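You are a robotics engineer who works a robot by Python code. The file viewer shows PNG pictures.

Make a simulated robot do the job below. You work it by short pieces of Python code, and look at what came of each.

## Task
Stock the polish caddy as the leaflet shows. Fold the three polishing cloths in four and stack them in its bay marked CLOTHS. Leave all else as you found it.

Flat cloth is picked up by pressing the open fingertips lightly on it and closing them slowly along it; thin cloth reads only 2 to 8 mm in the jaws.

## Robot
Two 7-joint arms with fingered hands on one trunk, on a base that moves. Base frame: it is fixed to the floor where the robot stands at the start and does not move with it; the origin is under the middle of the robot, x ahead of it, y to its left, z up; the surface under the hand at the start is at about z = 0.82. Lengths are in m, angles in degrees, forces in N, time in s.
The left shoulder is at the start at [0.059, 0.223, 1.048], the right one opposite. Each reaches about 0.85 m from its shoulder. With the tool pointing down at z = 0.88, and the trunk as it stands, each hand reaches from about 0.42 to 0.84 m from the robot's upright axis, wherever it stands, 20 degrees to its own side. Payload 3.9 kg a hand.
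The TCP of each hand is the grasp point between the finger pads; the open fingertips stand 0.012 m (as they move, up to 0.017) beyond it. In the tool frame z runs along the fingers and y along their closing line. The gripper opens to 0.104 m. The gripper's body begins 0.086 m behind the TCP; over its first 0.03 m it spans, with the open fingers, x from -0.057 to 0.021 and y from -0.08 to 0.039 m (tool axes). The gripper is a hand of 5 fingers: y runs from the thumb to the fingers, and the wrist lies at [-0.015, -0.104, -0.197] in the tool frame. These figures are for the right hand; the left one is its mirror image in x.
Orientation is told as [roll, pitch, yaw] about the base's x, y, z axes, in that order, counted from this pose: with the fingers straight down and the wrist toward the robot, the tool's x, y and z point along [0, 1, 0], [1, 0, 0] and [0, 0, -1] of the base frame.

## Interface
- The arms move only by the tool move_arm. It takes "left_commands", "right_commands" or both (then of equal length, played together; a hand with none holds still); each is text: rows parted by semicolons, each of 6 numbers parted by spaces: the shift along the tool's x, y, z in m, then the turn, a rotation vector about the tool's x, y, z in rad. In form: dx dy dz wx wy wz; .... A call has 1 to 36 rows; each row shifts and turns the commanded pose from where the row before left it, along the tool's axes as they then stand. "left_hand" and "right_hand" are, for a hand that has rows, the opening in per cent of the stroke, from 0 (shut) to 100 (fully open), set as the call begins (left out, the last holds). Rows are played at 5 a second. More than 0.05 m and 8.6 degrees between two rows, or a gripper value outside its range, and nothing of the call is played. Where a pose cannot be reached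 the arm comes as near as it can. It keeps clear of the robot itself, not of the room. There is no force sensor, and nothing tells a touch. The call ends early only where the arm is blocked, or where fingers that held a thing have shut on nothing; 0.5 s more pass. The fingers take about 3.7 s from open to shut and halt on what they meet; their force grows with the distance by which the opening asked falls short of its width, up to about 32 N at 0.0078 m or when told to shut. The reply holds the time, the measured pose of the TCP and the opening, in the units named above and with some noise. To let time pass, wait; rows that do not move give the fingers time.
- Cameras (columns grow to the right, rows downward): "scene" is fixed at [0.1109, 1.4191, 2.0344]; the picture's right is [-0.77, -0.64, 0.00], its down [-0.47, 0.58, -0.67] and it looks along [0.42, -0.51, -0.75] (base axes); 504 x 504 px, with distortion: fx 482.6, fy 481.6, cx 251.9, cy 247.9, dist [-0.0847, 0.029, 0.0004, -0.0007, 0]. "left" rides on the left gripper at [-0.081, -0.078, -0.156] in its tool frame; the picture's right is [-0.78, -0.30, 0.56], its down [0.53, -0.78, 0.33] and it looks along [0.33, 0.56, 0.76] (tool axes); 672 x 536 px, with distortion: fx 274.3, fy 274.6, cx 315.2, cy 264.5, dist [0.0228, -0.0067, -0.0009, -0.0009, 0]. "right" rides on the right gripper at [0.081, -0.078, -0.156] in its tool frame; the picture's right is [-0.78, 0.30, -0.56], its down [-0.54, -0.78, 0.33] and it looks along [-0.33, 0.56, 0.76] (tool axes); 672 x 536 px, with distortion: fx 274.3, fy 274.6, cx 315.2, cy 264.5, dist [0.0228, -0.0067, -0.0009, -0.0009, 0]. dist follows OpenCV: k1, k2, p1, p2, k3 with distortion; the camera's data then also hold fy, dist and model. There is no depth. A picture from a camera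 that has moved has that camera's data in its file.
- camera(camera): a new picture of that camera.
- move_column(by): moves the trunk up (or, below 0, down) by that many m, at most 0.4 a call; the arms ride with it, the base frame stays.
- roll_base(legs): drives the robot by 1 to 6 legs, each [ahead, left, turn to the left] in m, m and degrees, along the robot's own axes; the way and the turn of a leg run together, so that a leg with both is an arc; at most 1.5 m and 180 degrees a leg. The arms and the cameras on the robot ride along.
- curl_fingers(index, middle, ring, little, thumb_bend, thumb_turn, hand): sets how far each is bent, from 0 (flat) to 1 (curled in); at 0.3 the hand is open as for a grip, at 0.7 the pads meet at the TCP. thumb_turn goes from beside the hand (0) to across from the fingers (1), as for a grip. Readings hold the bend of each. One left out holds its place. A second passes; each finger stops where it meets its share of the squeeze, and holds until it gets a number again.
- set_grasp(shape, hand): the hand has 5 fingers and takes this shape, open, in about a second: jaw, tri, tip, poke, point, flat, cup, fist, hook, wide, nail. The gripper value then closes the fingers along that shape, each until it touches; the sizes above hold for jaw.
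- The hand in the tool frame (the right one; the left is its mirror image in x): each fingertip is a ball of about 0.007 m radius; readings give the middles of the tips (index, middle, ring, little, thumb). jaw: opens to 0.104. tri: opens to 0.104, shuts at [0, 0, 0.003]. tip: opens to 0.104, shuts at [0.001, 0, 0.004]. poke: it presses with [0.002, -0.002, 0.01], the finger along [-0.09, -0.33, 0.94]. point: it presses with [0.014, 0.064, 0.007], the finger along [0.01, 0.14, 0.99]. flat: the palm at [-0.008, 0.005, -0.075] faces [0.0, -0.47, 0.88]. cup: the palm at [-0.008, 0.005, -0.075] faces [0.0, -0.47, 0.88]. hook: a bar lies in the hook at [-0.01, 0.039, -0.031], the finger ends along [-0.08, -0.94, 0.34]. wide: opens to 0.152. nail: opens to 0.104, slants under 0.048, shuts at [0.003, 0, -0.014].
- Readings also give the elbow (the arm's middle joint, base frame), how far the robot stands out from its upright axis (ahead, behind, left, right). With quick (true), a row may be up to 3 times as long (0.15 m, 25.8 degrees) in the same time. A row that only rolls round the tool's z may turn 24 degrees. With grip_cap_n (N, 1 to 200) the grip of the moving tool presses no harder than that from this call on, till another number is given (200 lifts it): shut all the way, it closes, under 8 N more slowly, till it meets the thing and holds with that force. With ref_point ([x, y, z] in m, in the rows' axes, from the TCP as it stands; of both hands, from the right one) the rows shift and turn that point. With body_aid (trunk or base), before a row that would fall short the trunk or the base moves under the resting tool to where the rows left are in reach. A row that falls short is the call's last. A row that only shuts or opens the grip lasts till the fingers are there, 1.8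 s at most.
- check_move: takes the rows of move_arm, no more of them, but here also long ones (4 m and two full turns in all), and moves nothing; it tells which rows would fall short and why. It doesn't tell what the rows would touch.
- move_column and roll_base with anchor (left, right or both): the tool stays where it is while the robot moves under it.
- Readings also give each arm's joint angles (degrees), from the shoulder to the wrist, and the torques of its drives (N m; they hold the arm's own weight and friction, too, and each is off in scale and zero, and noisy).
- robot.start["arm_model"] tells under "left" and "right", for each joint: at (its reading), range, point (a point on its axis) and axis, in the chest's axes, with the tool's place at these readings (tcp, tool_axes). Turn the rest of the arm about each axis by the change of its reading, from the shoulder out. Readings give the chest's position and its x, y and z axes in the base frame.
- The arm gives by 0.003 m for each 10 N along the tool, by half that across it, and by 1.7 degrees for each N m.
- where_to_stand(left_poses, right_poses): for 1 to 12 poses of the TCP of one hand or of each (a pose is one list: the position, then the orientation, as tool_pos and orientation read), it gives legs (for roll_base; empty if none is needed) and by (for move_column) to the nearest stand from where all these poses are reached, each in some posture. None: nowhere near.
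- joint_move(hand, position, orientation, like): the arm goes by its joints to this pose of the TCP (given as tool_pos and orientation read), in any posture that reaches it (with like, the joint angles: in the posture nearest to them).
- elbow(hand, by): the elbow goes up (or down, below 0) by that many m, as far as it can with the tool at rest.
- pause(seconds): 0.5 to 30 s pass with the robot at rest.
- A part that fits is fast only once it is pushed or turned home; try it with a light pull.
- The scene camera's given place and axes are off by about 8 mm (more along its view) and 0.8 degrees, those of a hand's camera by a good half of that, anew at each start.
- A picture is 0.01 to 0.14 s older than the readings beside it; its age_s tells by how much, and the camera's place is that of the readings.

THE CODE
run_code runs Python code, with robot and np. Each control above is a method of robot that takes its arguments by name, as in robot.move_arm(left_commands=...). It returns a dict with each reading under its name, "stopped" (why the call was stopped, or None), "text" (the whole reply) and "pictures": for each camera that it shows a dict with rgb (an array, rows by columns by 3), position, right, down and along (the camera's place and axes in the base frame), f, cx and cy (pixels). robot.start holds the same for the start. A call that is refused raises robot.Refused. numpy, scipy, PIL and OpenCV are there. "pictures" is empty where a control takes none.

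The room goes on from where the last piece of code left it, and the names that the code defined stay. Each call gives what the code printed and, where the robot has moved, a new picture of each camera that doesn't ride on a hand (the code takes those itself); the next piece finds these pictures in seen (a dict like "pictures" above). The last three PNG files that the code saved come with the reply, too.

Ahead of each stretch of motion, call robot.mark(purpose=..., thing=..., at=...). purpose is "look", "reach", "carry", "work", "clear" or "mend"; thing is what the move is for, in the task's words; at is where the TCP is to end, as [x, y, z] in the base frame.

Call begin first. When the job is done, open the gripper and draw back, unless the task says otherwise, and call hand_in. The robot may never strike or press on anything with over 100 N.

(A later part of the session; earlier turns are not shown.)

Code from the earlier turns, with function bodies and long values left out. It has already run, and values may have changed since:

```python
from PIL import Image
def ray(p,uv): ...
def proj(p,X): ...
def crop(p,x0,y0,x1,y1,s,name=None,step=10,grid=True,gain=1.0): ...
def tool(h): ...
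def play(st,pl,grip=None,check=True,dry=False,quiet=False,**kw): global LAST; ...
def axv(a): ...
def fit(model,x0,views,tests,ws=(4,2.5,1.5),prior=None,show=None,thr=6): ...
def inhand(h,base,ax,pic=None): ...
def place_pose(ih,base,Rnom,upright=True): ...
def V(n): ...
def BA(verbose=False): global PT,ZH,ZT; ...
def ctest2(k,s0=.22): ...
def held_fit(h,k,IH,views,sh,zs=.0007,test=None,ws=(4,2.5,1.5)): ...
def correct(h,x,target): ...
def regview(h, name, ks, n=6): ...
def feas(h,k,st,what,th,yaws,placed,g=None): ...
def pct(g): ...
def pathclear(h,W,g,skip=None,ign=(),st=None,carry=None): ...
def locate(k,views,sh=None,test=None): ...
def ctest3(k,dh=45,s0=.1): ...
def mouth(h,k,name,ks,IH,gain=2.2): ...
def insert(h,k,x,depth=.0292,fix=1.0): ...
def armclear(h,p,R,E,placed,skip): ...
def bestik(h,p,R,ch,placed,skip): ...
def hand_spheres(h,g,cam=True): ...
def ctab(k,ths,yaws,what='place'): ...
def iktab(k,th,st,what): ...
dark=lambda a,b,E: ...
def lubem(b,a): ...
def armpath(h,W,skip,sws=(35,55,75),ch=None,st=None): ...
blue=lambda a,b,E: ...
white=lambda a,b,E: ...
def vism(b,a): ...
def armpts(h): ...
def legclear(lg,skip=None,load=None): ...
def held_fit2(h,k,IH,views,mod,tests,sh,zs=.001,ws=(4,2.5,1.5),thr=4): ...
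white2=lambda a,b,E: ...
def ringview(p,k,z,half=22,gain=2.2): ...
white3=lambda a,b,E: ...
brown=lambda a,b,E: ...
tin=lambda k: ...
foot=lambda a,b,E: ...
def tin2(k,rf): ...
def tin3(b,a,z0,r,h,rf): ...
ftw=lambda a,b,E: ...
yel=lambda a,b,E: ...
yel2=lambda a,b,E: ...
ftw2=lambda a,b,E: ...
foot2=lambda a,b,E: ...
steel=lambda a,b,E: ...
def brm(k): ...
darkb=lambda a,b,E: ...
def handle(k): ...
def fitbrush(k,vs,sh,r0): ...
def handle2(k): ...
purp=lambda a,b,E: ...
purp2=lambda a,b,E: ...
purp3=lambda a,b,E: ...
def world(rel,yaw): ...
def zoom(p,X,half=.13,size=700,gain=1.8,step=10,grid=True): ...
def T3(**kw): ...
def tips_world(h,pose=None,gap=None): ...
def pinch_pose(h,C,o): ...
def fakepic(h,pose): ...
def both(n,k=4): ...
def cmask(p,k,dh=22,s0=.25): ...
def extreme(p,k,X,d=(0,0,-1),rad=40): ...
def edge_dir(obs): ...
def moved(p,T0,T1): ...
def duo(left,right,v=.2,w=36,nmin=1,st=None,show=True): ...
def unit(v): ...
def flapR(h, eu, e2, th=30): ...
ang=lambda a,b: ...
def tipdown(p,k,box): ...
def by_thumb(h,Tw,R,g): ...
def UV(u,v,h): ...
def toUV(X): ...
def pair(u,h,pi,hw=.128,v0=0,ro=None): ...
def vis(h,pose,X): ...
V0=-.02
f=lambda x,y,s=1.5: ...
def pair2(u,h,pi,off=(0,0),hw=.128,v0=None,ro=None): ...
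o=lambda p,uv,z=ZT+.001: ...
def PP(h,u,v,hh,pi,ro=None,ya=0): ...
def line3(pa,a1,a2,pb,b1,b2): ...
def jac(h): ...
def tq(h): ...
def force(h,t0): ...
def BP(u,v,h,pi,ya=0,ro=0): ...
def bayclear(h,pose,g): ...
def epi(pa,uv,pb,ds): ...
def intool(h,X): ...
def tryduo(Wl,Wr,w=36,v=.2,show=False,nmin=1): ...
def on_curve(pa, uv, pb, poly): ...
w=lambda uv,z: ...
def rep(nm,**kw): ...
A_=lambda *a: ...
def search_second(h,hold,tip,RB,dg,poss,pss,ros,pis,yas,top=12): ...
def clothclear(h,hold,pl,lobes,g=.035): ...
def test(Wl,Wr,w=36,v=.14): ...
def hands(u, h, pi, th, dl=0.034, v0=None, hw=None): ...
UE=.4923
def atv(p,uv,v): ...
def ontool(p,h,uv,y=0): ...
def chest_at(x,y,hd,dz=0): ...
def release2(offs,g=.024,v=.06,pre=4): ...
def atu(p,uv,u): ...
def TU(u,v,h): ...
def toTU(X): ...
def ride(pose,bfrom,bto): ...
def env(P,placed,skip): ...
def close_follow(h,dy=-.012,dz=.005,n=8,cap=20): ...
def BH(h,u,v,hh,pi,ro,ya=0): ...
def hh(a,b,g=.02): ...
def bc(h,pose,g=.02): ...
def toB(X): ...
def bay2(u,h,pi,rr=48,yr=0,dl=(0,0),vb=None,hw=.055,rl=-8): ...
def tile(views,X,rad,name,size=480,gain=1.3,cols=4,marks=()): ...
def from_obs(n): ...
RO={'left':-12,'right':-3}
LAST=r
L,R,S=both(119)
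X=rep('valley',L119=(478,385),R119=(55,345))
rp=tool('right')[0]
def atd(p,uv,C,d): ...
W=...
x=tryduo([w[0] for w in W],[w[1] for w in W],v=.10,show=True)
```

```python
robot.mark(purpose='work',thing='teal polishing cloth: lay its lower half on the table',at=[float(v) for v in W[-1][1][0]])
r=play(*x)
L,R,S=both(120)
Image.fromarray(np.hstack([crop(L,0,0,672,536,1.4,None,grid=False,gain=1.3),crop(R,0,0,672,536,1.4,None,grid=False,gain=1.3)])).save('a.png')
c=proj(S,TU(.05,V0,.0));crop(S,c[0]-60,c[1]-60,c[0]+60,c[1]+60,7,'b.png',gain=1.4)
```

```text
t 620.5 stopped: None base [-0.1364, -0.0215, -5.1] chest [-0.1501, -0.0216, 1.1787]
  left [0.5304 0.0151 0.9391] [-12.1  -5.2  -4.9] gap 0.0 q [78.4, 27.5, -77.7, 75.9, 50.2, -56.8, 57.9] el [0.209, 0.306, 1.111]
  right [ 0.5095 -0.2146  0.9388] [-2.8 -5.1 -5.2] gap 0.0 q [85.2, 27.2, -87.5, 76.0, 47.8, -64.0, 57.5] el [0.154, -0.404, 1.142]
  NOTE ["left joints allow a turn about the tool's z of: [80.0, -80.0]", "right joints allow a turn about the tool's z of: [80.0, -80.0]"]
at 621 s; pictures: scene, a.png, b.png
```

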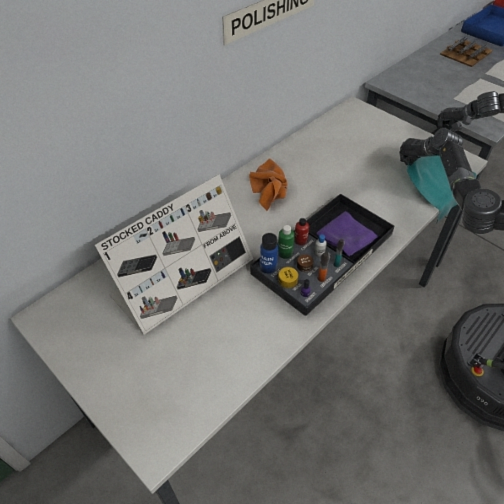

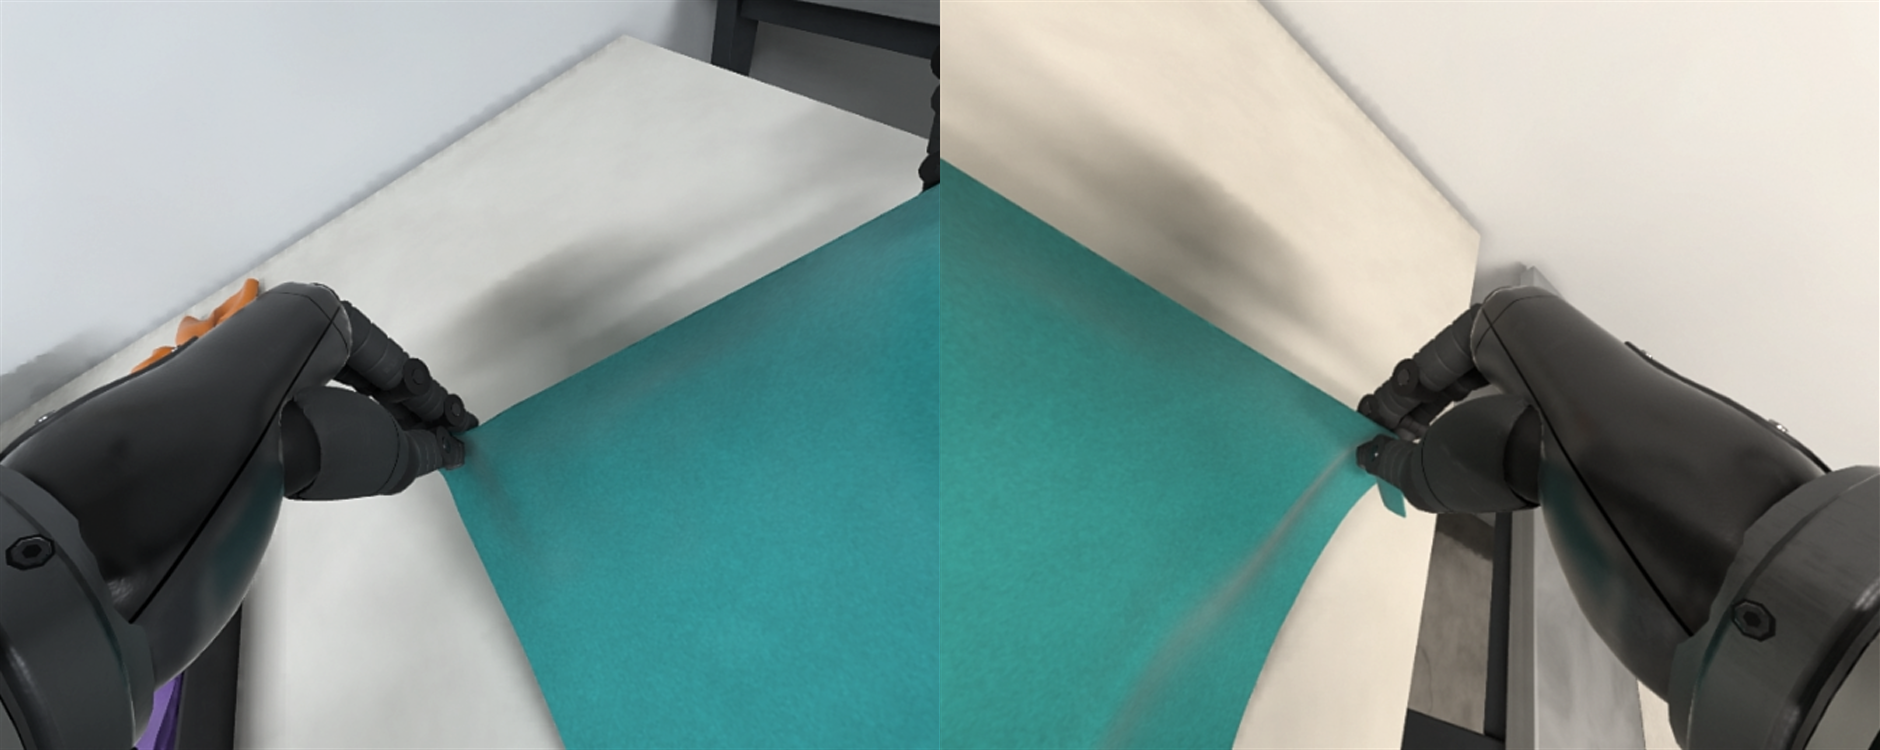

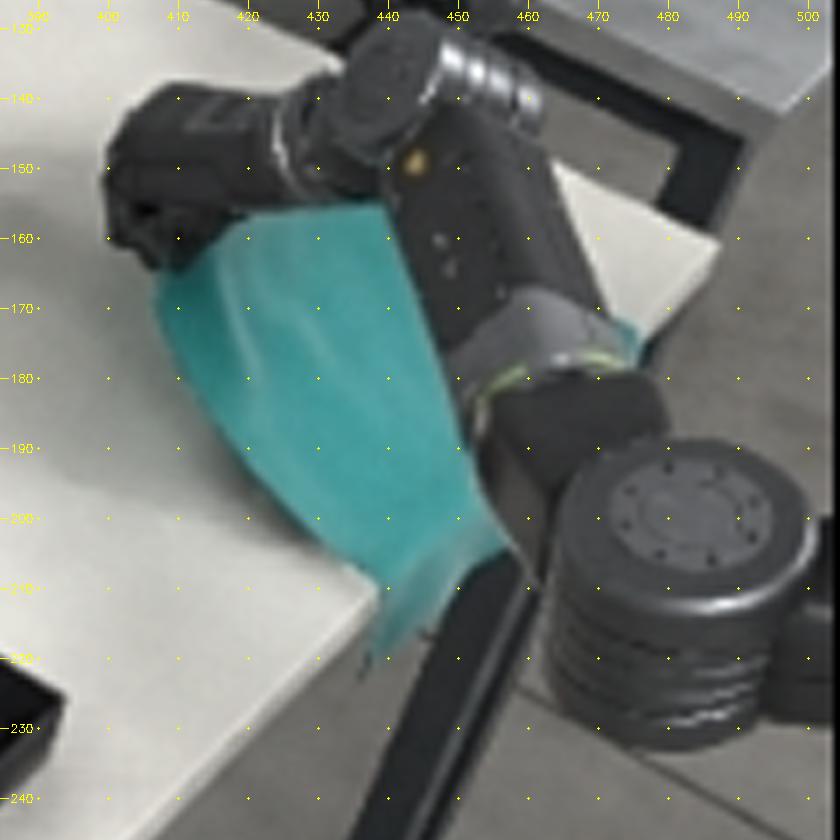

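```python
def atTU(p,uv,ax,val):
    d=ray(p,np.array(uv,float))[0];a=toTU(p['position']);b=toTU(p['position']+d)-a;return (a+b*(val-a[ax])/b[ax]).round(4)
print('edge crossing',atTU(S,(438.5,209.5),2,0.002),'right',atTU(S,(476,175),2,0.002))
for u in(-.003,-.01,-.02): print('tip',atTU(S,(436,223),0,u),'hem',atTU(S,(450,209),0,u),atTU(S,(457,204),0,u))
for uv in[(430,203),(420,192),(412,181),(407,170)]: print(uv,atTU(S,uv,1,.118))
print(toTU(tool('left')[0]),toTU(tool('right')[0]))
print('L edge',[atTU(L,uv,1,.118) for uv in[(350,410),(380,475),(402,532)]])
print('R edge',[atTU(R,uv,1,-.17) for uv in[(280,385),(240,450),(210,532)]])
```

```text
edge crossing [0.0014 0.1136 0.002 ] right [-0.0082 -0.1644  0.002 ]
tip [-0.003   0.093  -0.0797] hem [-0.003  -0.0176 -0.0838] [-0.003  -0.0889 -0.1057]
tip [-0.01    0.1191 -0.0554] hem [-0.01    0.0106 -0.0594] [-0.01   -0.0594 -0.0809]
tip [-0.02    0.1564 -0.0206] hem [-0.02    0.0509 -0.0245] [-0.02   -0.0172 -0.0454]
(430, 203) [0.0372 0.118  0.0131]
(420, 192) [0.0854 0.118  0.0355]
(412, 181) [0.1266 0.118  0.0625]
(407, 170) [0.1568 0.118  0.0959]
[0.1684 0.0969 0.1168] [ 0.1674 -0.1337  0.1165]
L edge [array([0.1242, 0.118 , 0.0266]), array([0.0788, 0.118 , 0.0003]), array([ 0.0443,  0.118 , -0.0078])]
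R edge [array([ 0.1402, -0.17  ,  0.0371]), array([ 0.0909, -0.17  ,  0.0058]), array([ 0.0417, -0.17  ,  0.0045])]
at 621 s; pictures: none, as the robot has not moved
```

```python
W=[hands(UE+.205,.109,-5,45,0)]
x=tryduo([w[0] for w in W],[w[1] for w in W],v=.06)
robot.mark(purpose='work',thing='teal polishing cloth: draw its hem up to the table edge',at=[float(v) for v in W[-1][1][0]])
r=play(*x)
L,R,S=both(121)
c=proj(S,TU(.05,V0,.0));crop(S,c[0]-60,c[1]-60,c[0]+60,c[1]+60,9,'b.png',gain=1.4)
```

```text
ok rows 5 dist 0.231 0.231
t 622.5 stopped: None base [-0.1363, -0.0216, -5.1] chest [-0.1498, -0.0217, 1.1787]
  left [0.5665 0.0114 0.9346] [-12.1  -5.   -5.4] gap 0.0 q [79.1, 21.9, -76.6, 62.9, 54.2, -52.9, 49.2] el [0.218, 0.275, 1.112]
  right [ 0.5459 -0.2173  0.9348] [-3.1 -4.7 -5.2] gap 0.0 q [84.7, 21.9, -86.4, 63.6, 49.9, -59.8, 50.9] el [0.166, -0.377, 1.139]
  NOTE ["left joints allow a turn about the tool's z of: [60.0, -70.0]", "right joints allow a turn about the tool's z of: [60.0, -60.0]"]
at 625 s; pictures: scene, b.png
```

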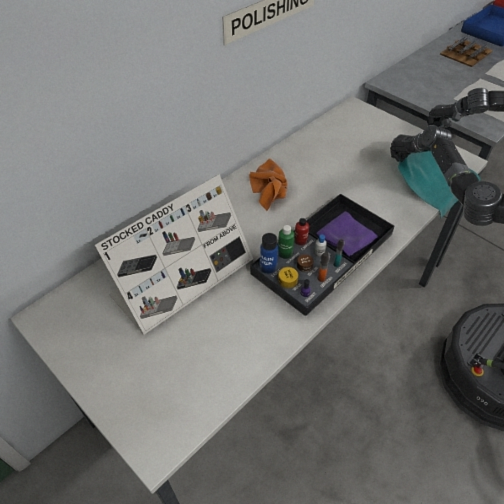

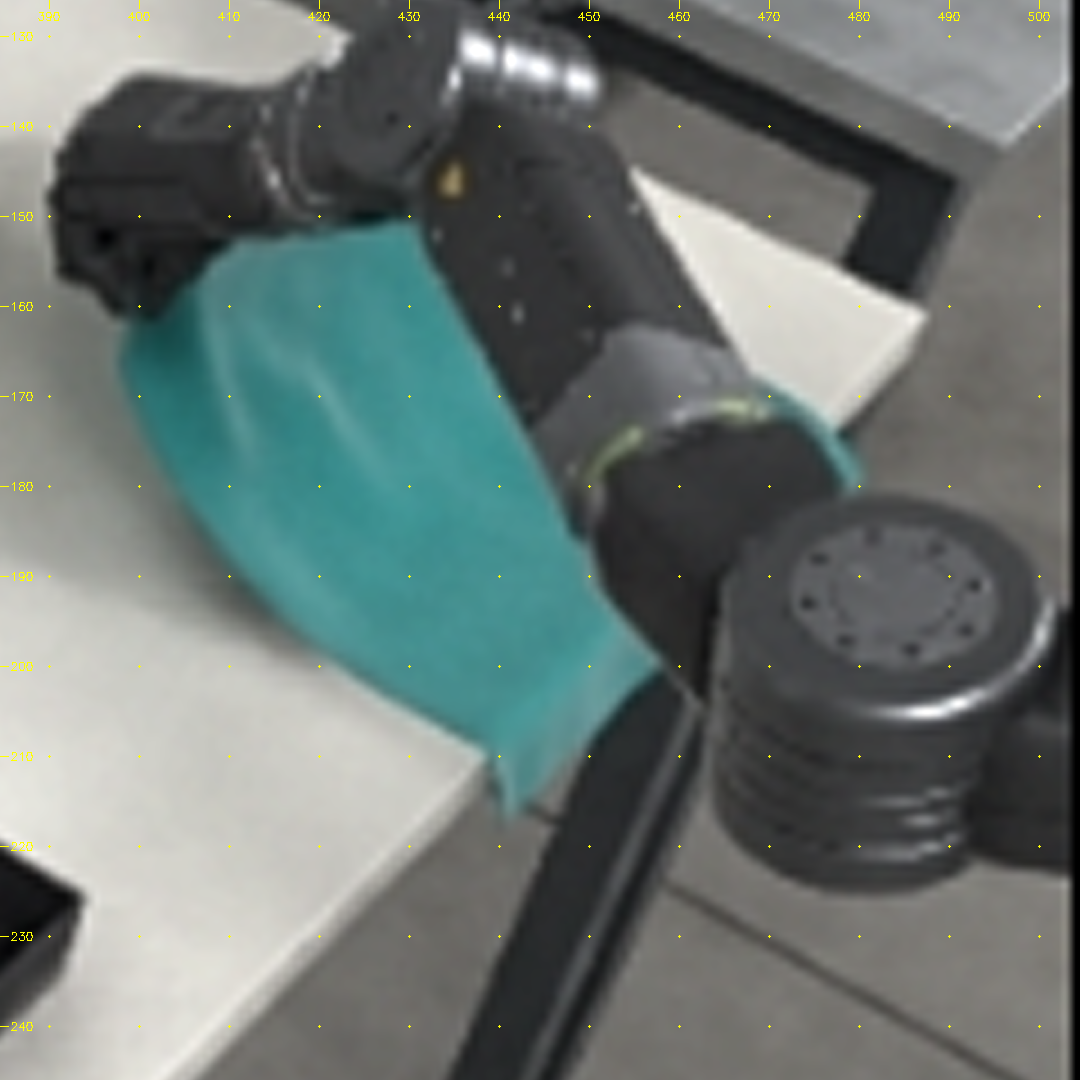

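```python
print('edge crossing',atTU(S,(438.7,209.3),2,0.002),'right',atTU(S,(477,174),2,0.002))
for v in(.110,.114,.118): print('tip',atTU(S,(441.3,217),1,v))
for v in(-.17,-.175,-.18): print('rtip',atTU(S,(480,180),1,v))
for hgt in(-.01,-.02): print('hem',atTU(S,(450,206.5),2,hgt),atTU(S,(457.5,200),2,hgt))
P=[atTU(S,uv,1,.115) for uv in[(438.7,209.3),(430,205),(420,199),(412,192),(405,183),(400,173),(397.7,166)]];print(np.array(P),np.linalg.norm(np.diff(P,axis=0),axis=1).sum())
```

```text
edge crossing [0.0014 0.1122 0.002 ] right [-0.0082 -0.1729  0.002 ]
tip [-0.0171  0.11   -0.0257]
tip [-0.0182  0.114  -0.0221]
tip [-0.0192  0.118  -0.0185]
rtip [-0.0286 -0.17   -0.0144]
rtip [-0.0276 -0.175  -0.0181]
rtip [-0.0265 -0.18   -0.0219]
hem [-0.0177  0.0557 -0.01  ] [-0.0209  0.0039 -0.01  ]
hem [-0.0148  0.044  -0.02  ] [-0.018  -0.0082 -0.02  ]
[[0.0006 0.115  0.0045]
 [0.0356 0.115  0.0022]
 [0.0779 0.115  0.004 ]
 [0.1149 0.115  0.0147]
 [0.1508 0.115  0.0362]
 [0.1803 0.115  0.0663]
 [0.1963 0.115  0.0897]] 0.22826837348625909
at 625 s; pictures: none, as the robot has not moved
```

```python
W=[hands(UE+.218,.108,-5,45,0)]
x=tryduo([w[0] for w in W],[w[1] for w in W],v=.05)
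robot.mark(purpose='work',thing='teal polishing cloth: draw its hem up to the table edge',at=[float(v) for v in W[-1][1][0]])
r=play(*x)
L,R,S=both(122)
c=proj(S,TU(.05,V0,.0));crop(S,c[0]-60,c[1]-60,c[0]+60,c[1]+60,9,'b.png',gain=1.4)
```

```text
ok rows 3 dist 0.23 0.231
t 629.8 stopped: None base [-0.1363, -0.0216, -5.1] chest [-0.1496, -0.0216, 1.1787]
  left [0.5796 0.0107 0.934 ] [-11.7  -4.9  -5. ] gap 0.0 q [79.6, 19.4, -76.2, 57.5, 55.2, -52.1, 46.5] el [0.222, 0.261, 1.114]
  right [ 0.5583 -0.2192  0.9335] [-3.2 -5.3 -5.2] gap 0.0 q [84.6, 19.6, -86.1, 58.6, 50.4, -58.3, 48.4] el [0.171, -0.365, 1.138]
  NOTE ["left joints allow a turn about the tool's z of: [50.0, -60.0]", "right joints allow a turn about the tool's z of: [60.0, -60.0]"]
at 630 s; pictures: scene, b.png
```

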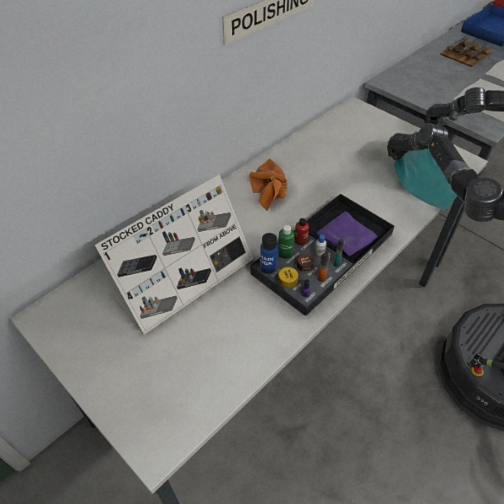

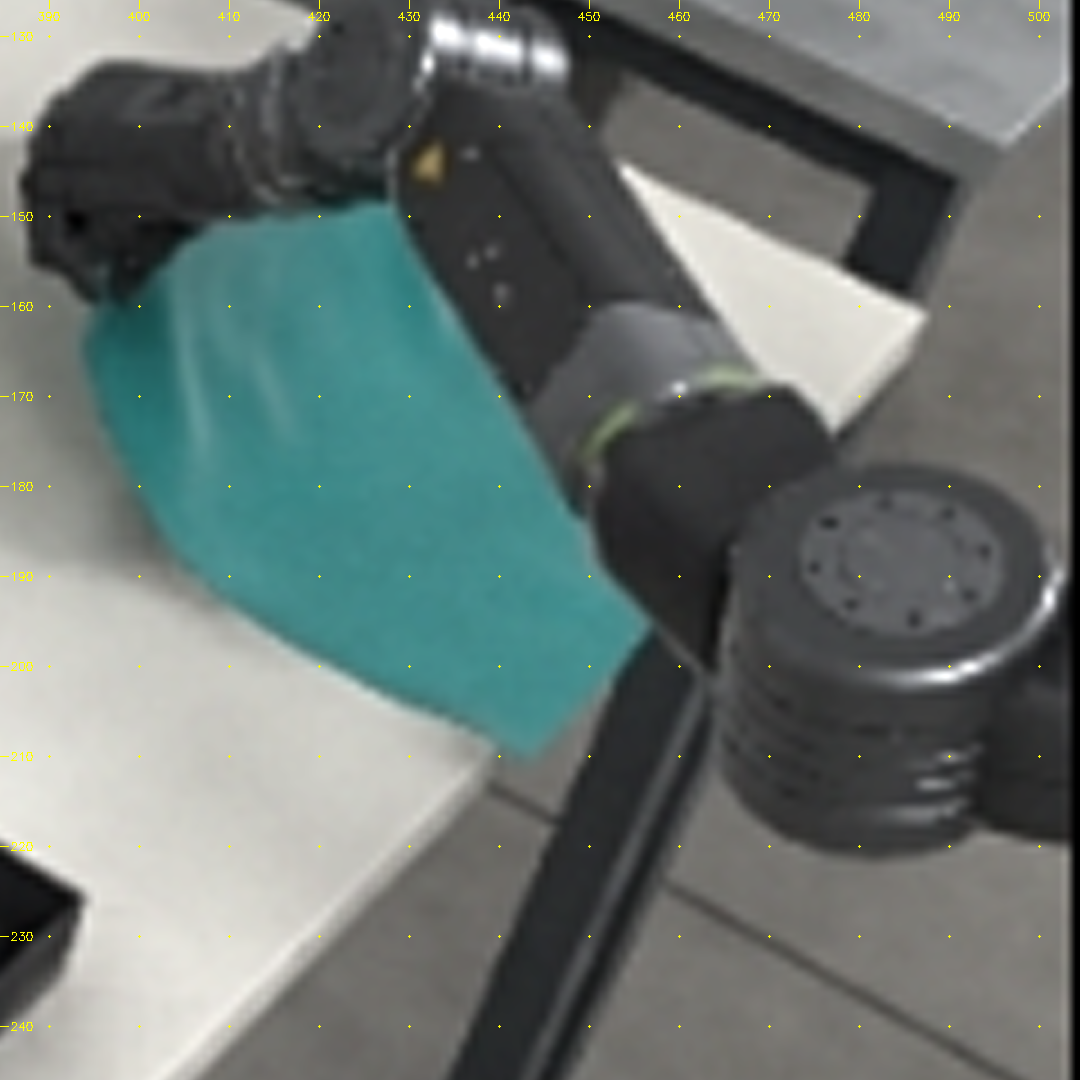

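```python
print('edge crossing',atTU(S,(439.3,208.7),2,0.002))
for hgt in(.003,0,-.003): print('tip',atTU(S,(443.2,210.7),2,hgt),'hem',atTU(S,(450,203.5),2,hgt),atTU(S,(456.5,195.7),2,hgt))
P=[atTU(S,uv,1,.112) for uv in[(443.2,210.7),(430,205),(420,199.7),(410,193),(403,186),(397,175),(393.7,165)]];print(np.array(P),np.linalg.norm(np.diff(P,axis=0),axis=1).sum())
print(toTU(tool('left')[0]),toTU(tool('right')[0]))
```

```text
edge crossing [0.0013 0.1078 0.002 ]
tip [-0.0144  0.1082  0.003 ] hem [-0.0137  0.0565  0.003 ] [-0.0106  0.0009  0.003 ]
tip [-0.0135  0.1048  0.    ] hem [-0.0128  0.053   0.    ] [-0.0097 -0.0027  0.    ]
tip [-0.0126  0.1014 -0.003 ] hem [-0.0119  0.0494 -0.003 ] [-0.0088 -0.0064 -0.003 ]
[[-0.0154  0.112   0.0064]
 [ 0.0365  0.112  -0.0004]
 [ 0.078   0.112  -0.0016]
 [ 0.1221  0.112   0.0033]
 [ 0.156   0.112   0.0165]
 [ 0.1906  0.112   0.0488]
 [ 0.2135  0.112   0.0827]] 0.2628548547912922
[0.218  0.0967 0.1118] [ 0.2164 -0.1342  0.1112]
at 630 s; pictures: none, as the robot has not moved
```

```python
ub=UE-.014
W=[hands(ub+.165,.118,-9,0,0),hands(ub+.113,.102,-14,0,0),hands(ub+.072,.07,-19,0,0)]
x=tryduo([w[0] for w in W],[w[1] for w in W],v=.09,show=True)
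robot.mark(purpose='work',thing='teal polishing cloth: fold it in half',at=[float(v) for v in W[-1][1][0]])
r=play(*x)
L,R,S=both(123)
Image.fromarray(np.hstack([crop(L,0,0,672,536,1.4,None,grid=False,gain=1.3),crop(R,0,0,672,536,1.4,None,grid=False,gain=1.3)])).save('a.png')
c=proj(S,TU(.05,V0,.0));crop(S,c[0]-60,c[1]-60,c[0]+60,c[1]+60,9,'b.png',gain=1.4)
```

```text
dist [231, 231, 231, 231, 231, 231, 231, 231, 231, 231, 231, 231]
clear 33 rows 12
{'left': [30, 30, 30, 30, 30, 30, 30, 30, 30, 30, 30, 30], 'right': [30, 30, 30, 30, 30, 30, 30, 30, 30, 30, 30, 30]}
ok rows 12 dist 0.231 0.231
t 632.8 stopped: None base [-0.1363, -0.0215, -5.1] chest [-0.1514, -0.0214, 1.1788]
  left [0.4182 0.0252 0.8952] [-12.  -18.8  -5. ] gap 0.0 q [63.7, 40.8, -80.1, 110.0, 14.3, -61.4, 84.7] el [0.153, 0.376, 1.057]
  right [ 0.3986 -0.2051  0.8962] [ -2.7 -18.6  -5.2] gap 0.0 q [74.8, 40.2, -92.5, 110.6, 16.1, -73.0, 85.0] el [0.101, -0.464, 1.099]
  NOTE ["left joints allow a turn about the tool's z of: [350.0, -120.0]", "right joints allow a turn about the tool's z of: [100.0, -60.0]"]
at 636 s; pictures: scene, a.png, b.png
```

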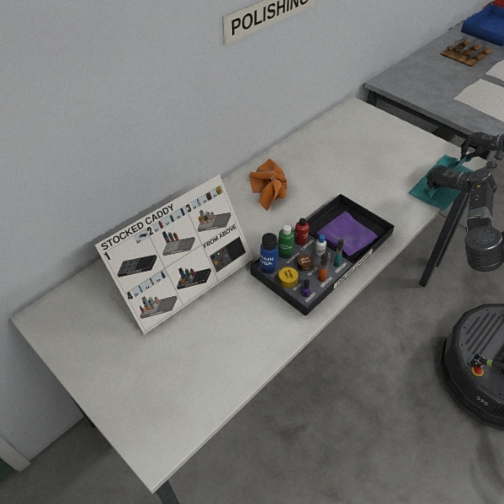

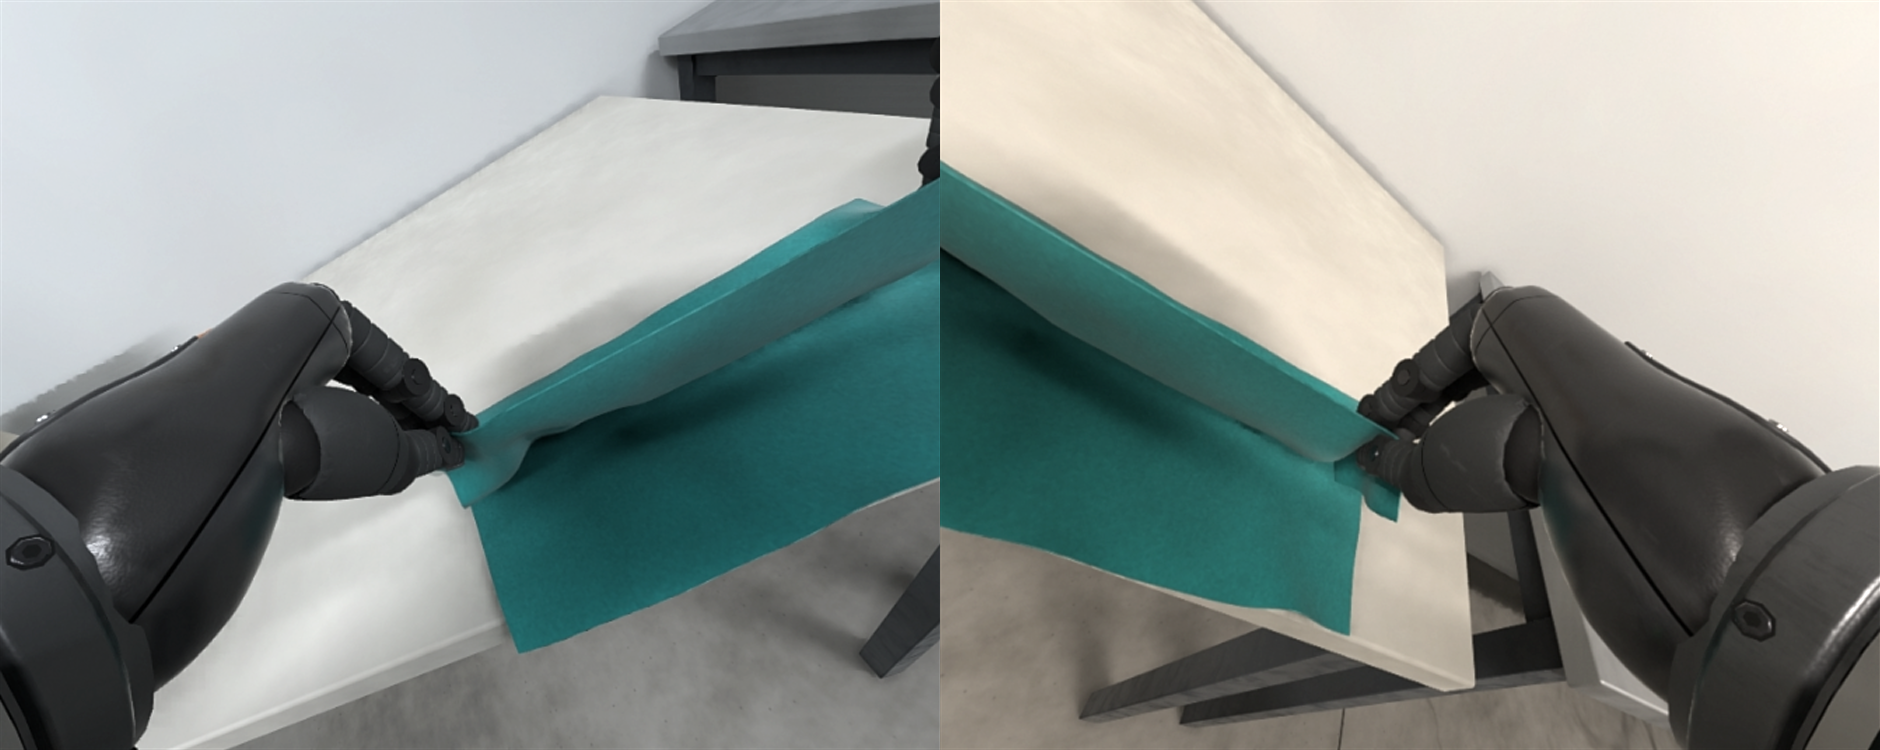

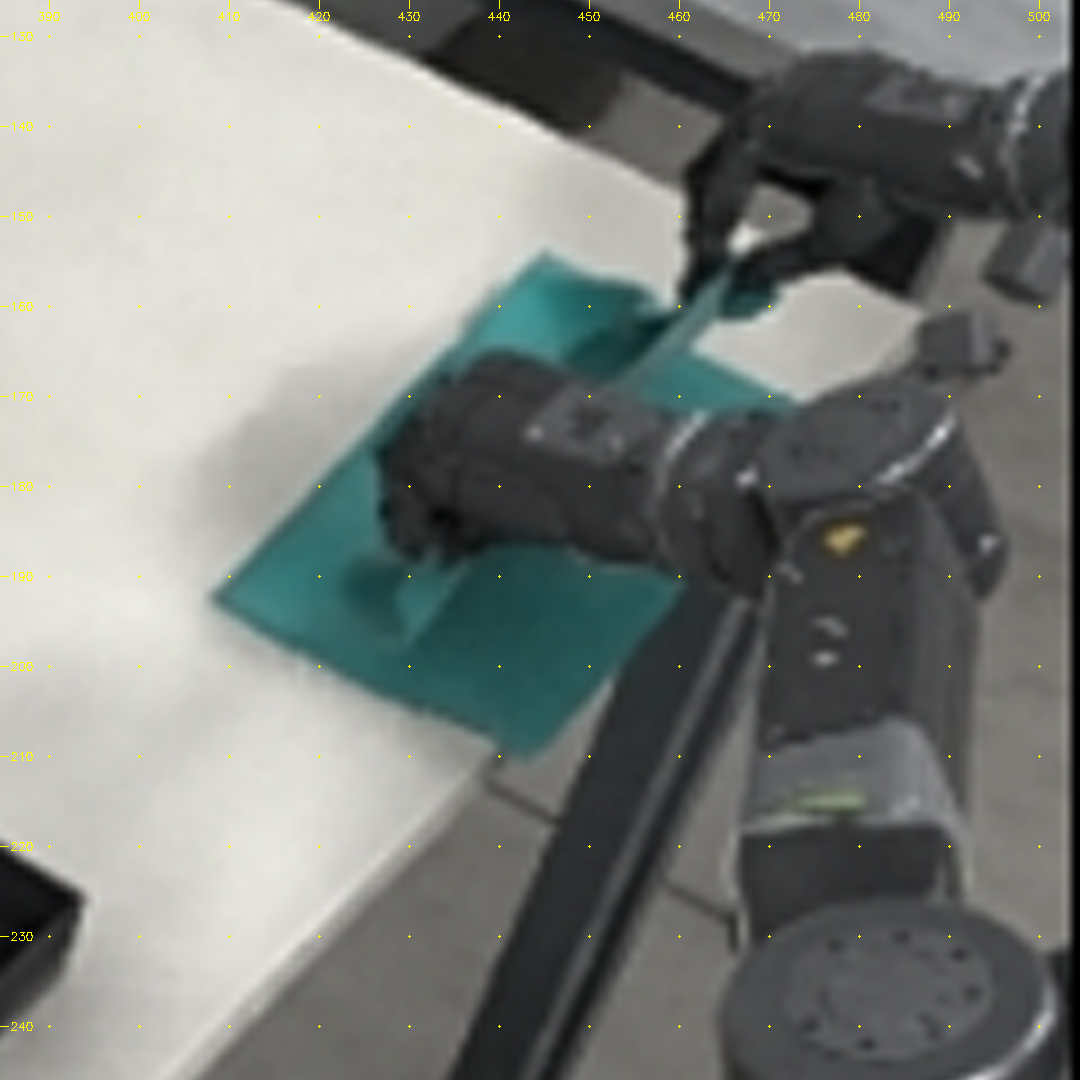

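```python
Image.fromarray(np.hstack([crop(L,290,280,430,490,5,None,gain=1.5),crop(R,230,280,370,490,5,None,gain=1.5)])).save('a.png')
for hgt in(0,.002):
    print('BL',atTU(L,(371,466),2,hgt),'BR',atTU(R,(292,453),2,hgt))
print('table edge L',atTU(L,(358,440),2,0),atTU(L,(250,482),2,0),'R',atTU(R,(300,459),2,0),atTU(R,(378,490),2,0))
for hgt in(.005,.01): print('crease S',atTU(S,(408,192.5),2,hgt),atTU(S,(445,154),2,hgt),'L',atTU(L,(615,142),2,hgt))
print('left side',atTU(L,(341,365),2,.002),atTU(L,(358,430),2,.002),'right side',atTU(R,(301,355),2,.002),atTU(R,(294,420),2,.002))
print(toTU(tool('left')[0]),toTU(tool('right')[0]))
```

```text
BL [-0.0133  0.1069  0.    ] BR [ 0.0014 -0.1852  0.    ]
BL [-0.0139  0.1064  0.002 ] BR [ 0.0008 -0.1838  0.002 ]
table edge L [0.0027 0.1109 0.    ] [0.0033 0.1985 0.    ] R [-0.0003 -0.193   0.    ] [-0.0012 -0.2777  0.    ]
crease S [0.1282 0.1169 0.005 ] [ 0.1435 -0.1916  0.005 ] L [ 0.1479 -0.1909  0.005 ]
crease S [0.1261 0.1225 0.01  ] [ 0.1414 -0.1847  0.01  ] L [ 0.1424 -0.1848  0.01  ]
left side [0.0578 0.1084 0.002 ] [0.0076 0.1086 0.002 ] right side [ 0.0762 -0.1789  0.002 ] [ 0.0217 -0.1814  0.002 ]
[0.0559 0.0973 0.0731] [ 0.056  -0.1337  0.0741]
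at 636 s; pictures: a.png
```

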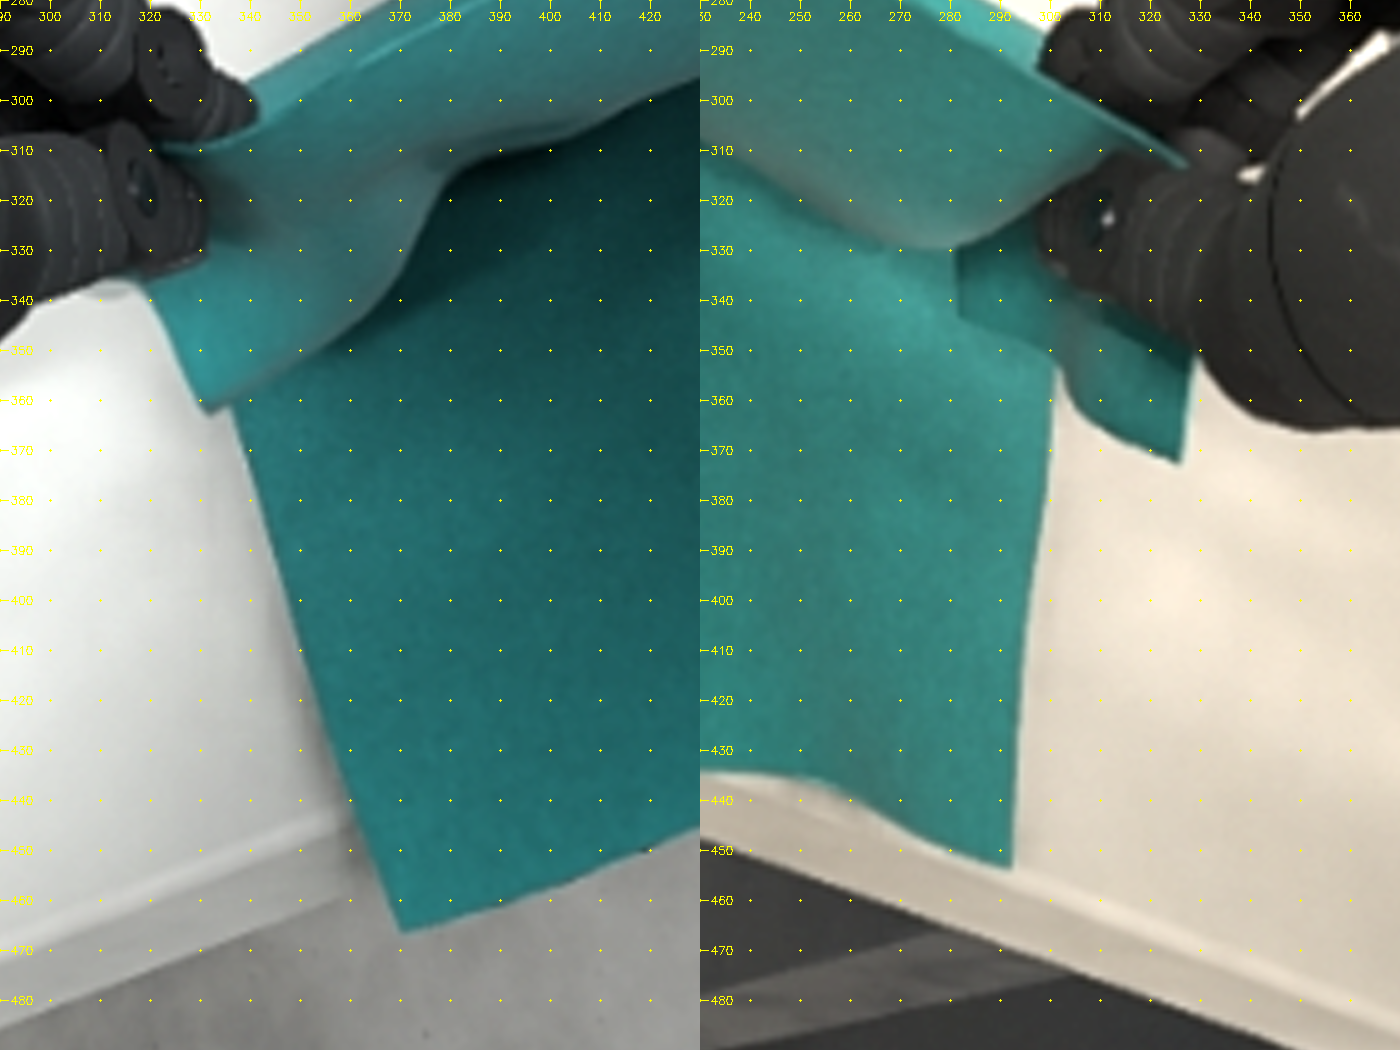

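```python
for uv in[(322,309),(331,309),(342,304),(360,293),(400,273),(319,337),(325,350),(331,362)]: 
    t=ontool(L,'left',uv,-.0015);p_,R_=tool('left');print('L',uv,t,(toTU(p_+R_@t)-toTU(p_+R_@[0,0,.0035])).round(3))
for uv in[(327,313),(313,304),(298,294),(270,277),(326,372),(328,352),(305,363),(301,352),(282,343)]:
    t=ontool(R,'right',uv,-.0015);p_,R_=tool('right');print('R',uv,t,(toTU(p_+R_@t)-toTU(p_+R_@[0,0,.0035])).round(3))
print(LAST['left_fingertips'],LAST['right_fingertips'])
```

```text
L (322, 309) [-0.0081 -0.0015 -0.002 ] [-0.004 -0.007  0.006]
L (331, 309) [-0.011  -0.0015  0.0048] [-0.002 -0.011  0.   ]
L (342, 304) [-0.0188 -0.0015  0.007 ] [-0.002 -0.019 -0.   ]
L (360, 293) [-0.0333 -0.0015  0.0069] [-0.003 -0.033  0.003]
L (400, 273) [-0.0607 -0.0015  0.012 ] [-0.003 -0.061  0.004]
L (319, 337) [ 0.0213 -0.0015  0.0363] [ 0.01   0.014 -0.035]
L (325, 350) [ 0.0377 -0.0015  0.0697] [ 0.022  0.023 -0.069]
L (331, 362) [ 0.0574 -0.0015  0.1107] [ 0.036  0.034 -0.111]
R (327, 313) [-0.0021 -0.0015 -0.0142] [-0.007 -0.001  0.016]
R (313, 304) [ 0.0093 -0.0015 -0.0145] [-0.007  0.01   0.016]
R (298, 294) [ 0.0212 -0.0015 -0.0151] [-0.007  0.022  0.016]
R (270, 277) [ 0.0409 -0.0015 -0.0145] [-0.006  0.042  0.015]
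R (326, 372) [-0.0837 -0.0015  0.0936] [ 0.026 -0.088 -0.082]
R (328, 352) [-0.0468 -0.0015  0.0425] [ 0.01  -0.049 -0.035]
R (305, 363) [-0.0609 -0.0015  0.1001] [ 0.028 -0.065 -0.089]
R (301, 352) [-0.0401 -0.0015  0.0759] [ 0.021 -0.044 -0.067]
R (282, 343) [-0.0205 -0.0015  0.0792] [ 0.022 -0.024 -0.071]
[[-0.0107, 0.0005, 0.0026], [0.0092, 0.004, 0.0062], [0.0247, -0.0056, -0.0647], [0.0374, -0.0063, -0.0695], [0.0006, -0.005, 0.0034]] [[0.0103, 0.0011, 0.0029], [-0.0085, 0.0009, 0.0036], [-0.026, -0.0035, -0.0665], [-0.0374, -0.005, -0.07], [-0.0001, -0.005, 0.0024]]
at 636 s; pictures: none, as the robot has not moved
```

```python
lp=tool('right')[0]
for s_ in[(471,158.5),(470,160.5),(466,161)]:
    X=rep('tab',R123=(326,372),S123=s_);print(toTU(X).round(4))
for d in(.04,.045,.05):
    r_=ray(R,np.array([326.,372]))[0];t=np.arange(.05,.4,.0005);X=R['position']+t[:,None]*r_;D=np.linalg.norm(X-(lp+tool('right')[1]@[0,0,.0035]),axis=1);i0=D.argmin()
    print(d,D[i0].round(3),toTU(X[np.abs(D[:i0+1]-d).argmin()]).round(3),toTU(X[i0+np.abs(D[i0:]-d).argmin()]).round(3))
crop(S,440,140,490,180,22,'a.png',gain=1.6,step=5)
```

```text
tab [ 0.3731 -0.2313  0.882 ] err 1.2 rel [-0.025 -0.026 -0.014] d 0.039
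[ 0.0329 -0.162   0.0597]
tab [ 0.3763 -0.237   0.8716] err 2.8 rel [-0.022 -0.032 -0.025] d 0.046
[ 0.0365 -0.1675  0.0493]
tab [ 0.3935 -0.2615  0.8449] err 2.2 rel [-0.005 -0.056 -0.051] d 0.076
[ 0.0558 -0.1904  0.0227]
0.04 0.037 [ 0.02  -0.146  0.077] [ 0.034 -0.163  0.057]
0.045 0.037 [ 0.015 -0.14   0.084] [ 0.039 -0.169  0.05 ]
0.05 0.037 [ 0.011 -0.136  0.089] [ 0.043 -0.174  0.045]
at 636 s; pictures: a.png
```

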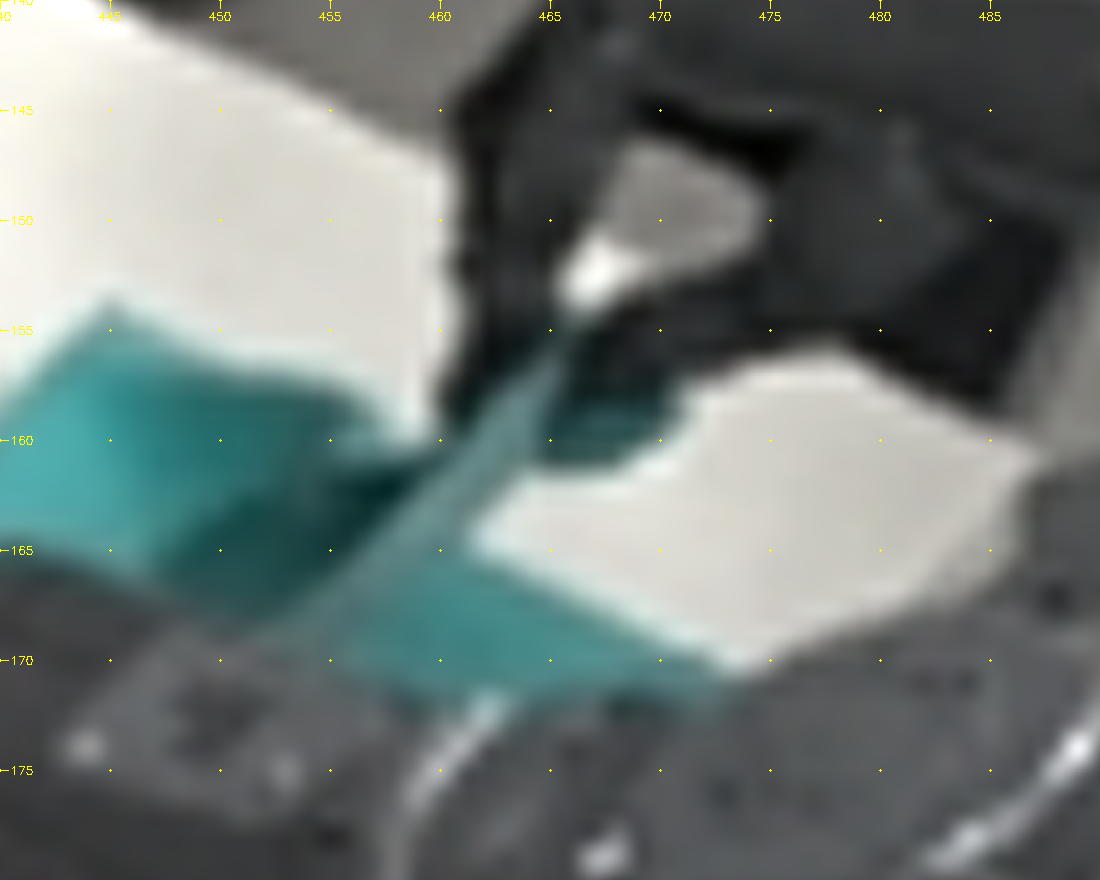

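```python
def TP(h,u,v,hh_,pi,ro=None,ya=0): return pinch_pose(h,TU(u,v,hh_),[RO[h] if ro is None else ro,pi,-5+ya])
Wl=[TP('left',.018,.095,.045,-24),TP('left',-.004,.0935,.021,-27)]
Wr=[TP('right',.032,-.135,.046,-24),TP('right',.021,-.1355,.021,-27)]
x=tryduo(Wl,Wr,v=.06,show=True)
robot.mark(purpose='work',thing='teal polishing cloth: fold it in half',at=[float(v) for v in Wr[-1][0]])
r=play(*x)
L,R,S=both(124)
Image.fromarray(np.hstack([crop(L,0,0,672,536,1.4,None,grid=False,gain=1.3),crop(R,0,0,672,536,1.4,None,grid=False,gain=1.3)])).save('a.png')
c=proj(S,TU(.05,V0,.0));crop(S,c[0]-60,c[1]-60,c[0]+60,c[1]+60,9,'b.png',gain=1.4)
Image.fromarray(np.hstack([crop(L,280,250,420,400,6,None,gain=1.5),crop(R,230,250,370,400,6,None,gain=1.5)])).save('c.png')
```

```text
dist [231, 231, 231, 231, 231, 231, 231, 231, 231]
clear 35 rows 9
{'left': [30, 30, 30, 29, 28, 27, 27, 27, 27], 'right': [30, 30, 30, 30, 30, 29, 29, 30, 30]}
ok rows 9 dist 0.231 0.231
t 638.2 stopped: None base [-0.1363, -0.0216, -5.1] chest [-0.1518, -0.0215, 1.1781]
  left [0.3572 0.027  0.8461] [-12.1 -27.1  -5.1] gap 0.0 q [50.7, 43.2, -84.0, 117.8, -12.4, -64.1, 96.3] el [0.114, 0.39, 1.012]
  right [ 0.3627 -0.2044  0.846 ] [ -3.2 -27.2  -4.8] gap 0.0 q [65.5, 41.3, -98.4, 114.5, -6.3, -76.1, 96.1] el [0.08, -0.467, 1.059]
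  NOTE ["left joints allow a turn about the tool's z of: [330.0, -80.0]", "right joints allow a turn about the tool's z of: [60.0, -80.0]"]
at 638 s; pictures: scene, a.png, b.png, c.png
```

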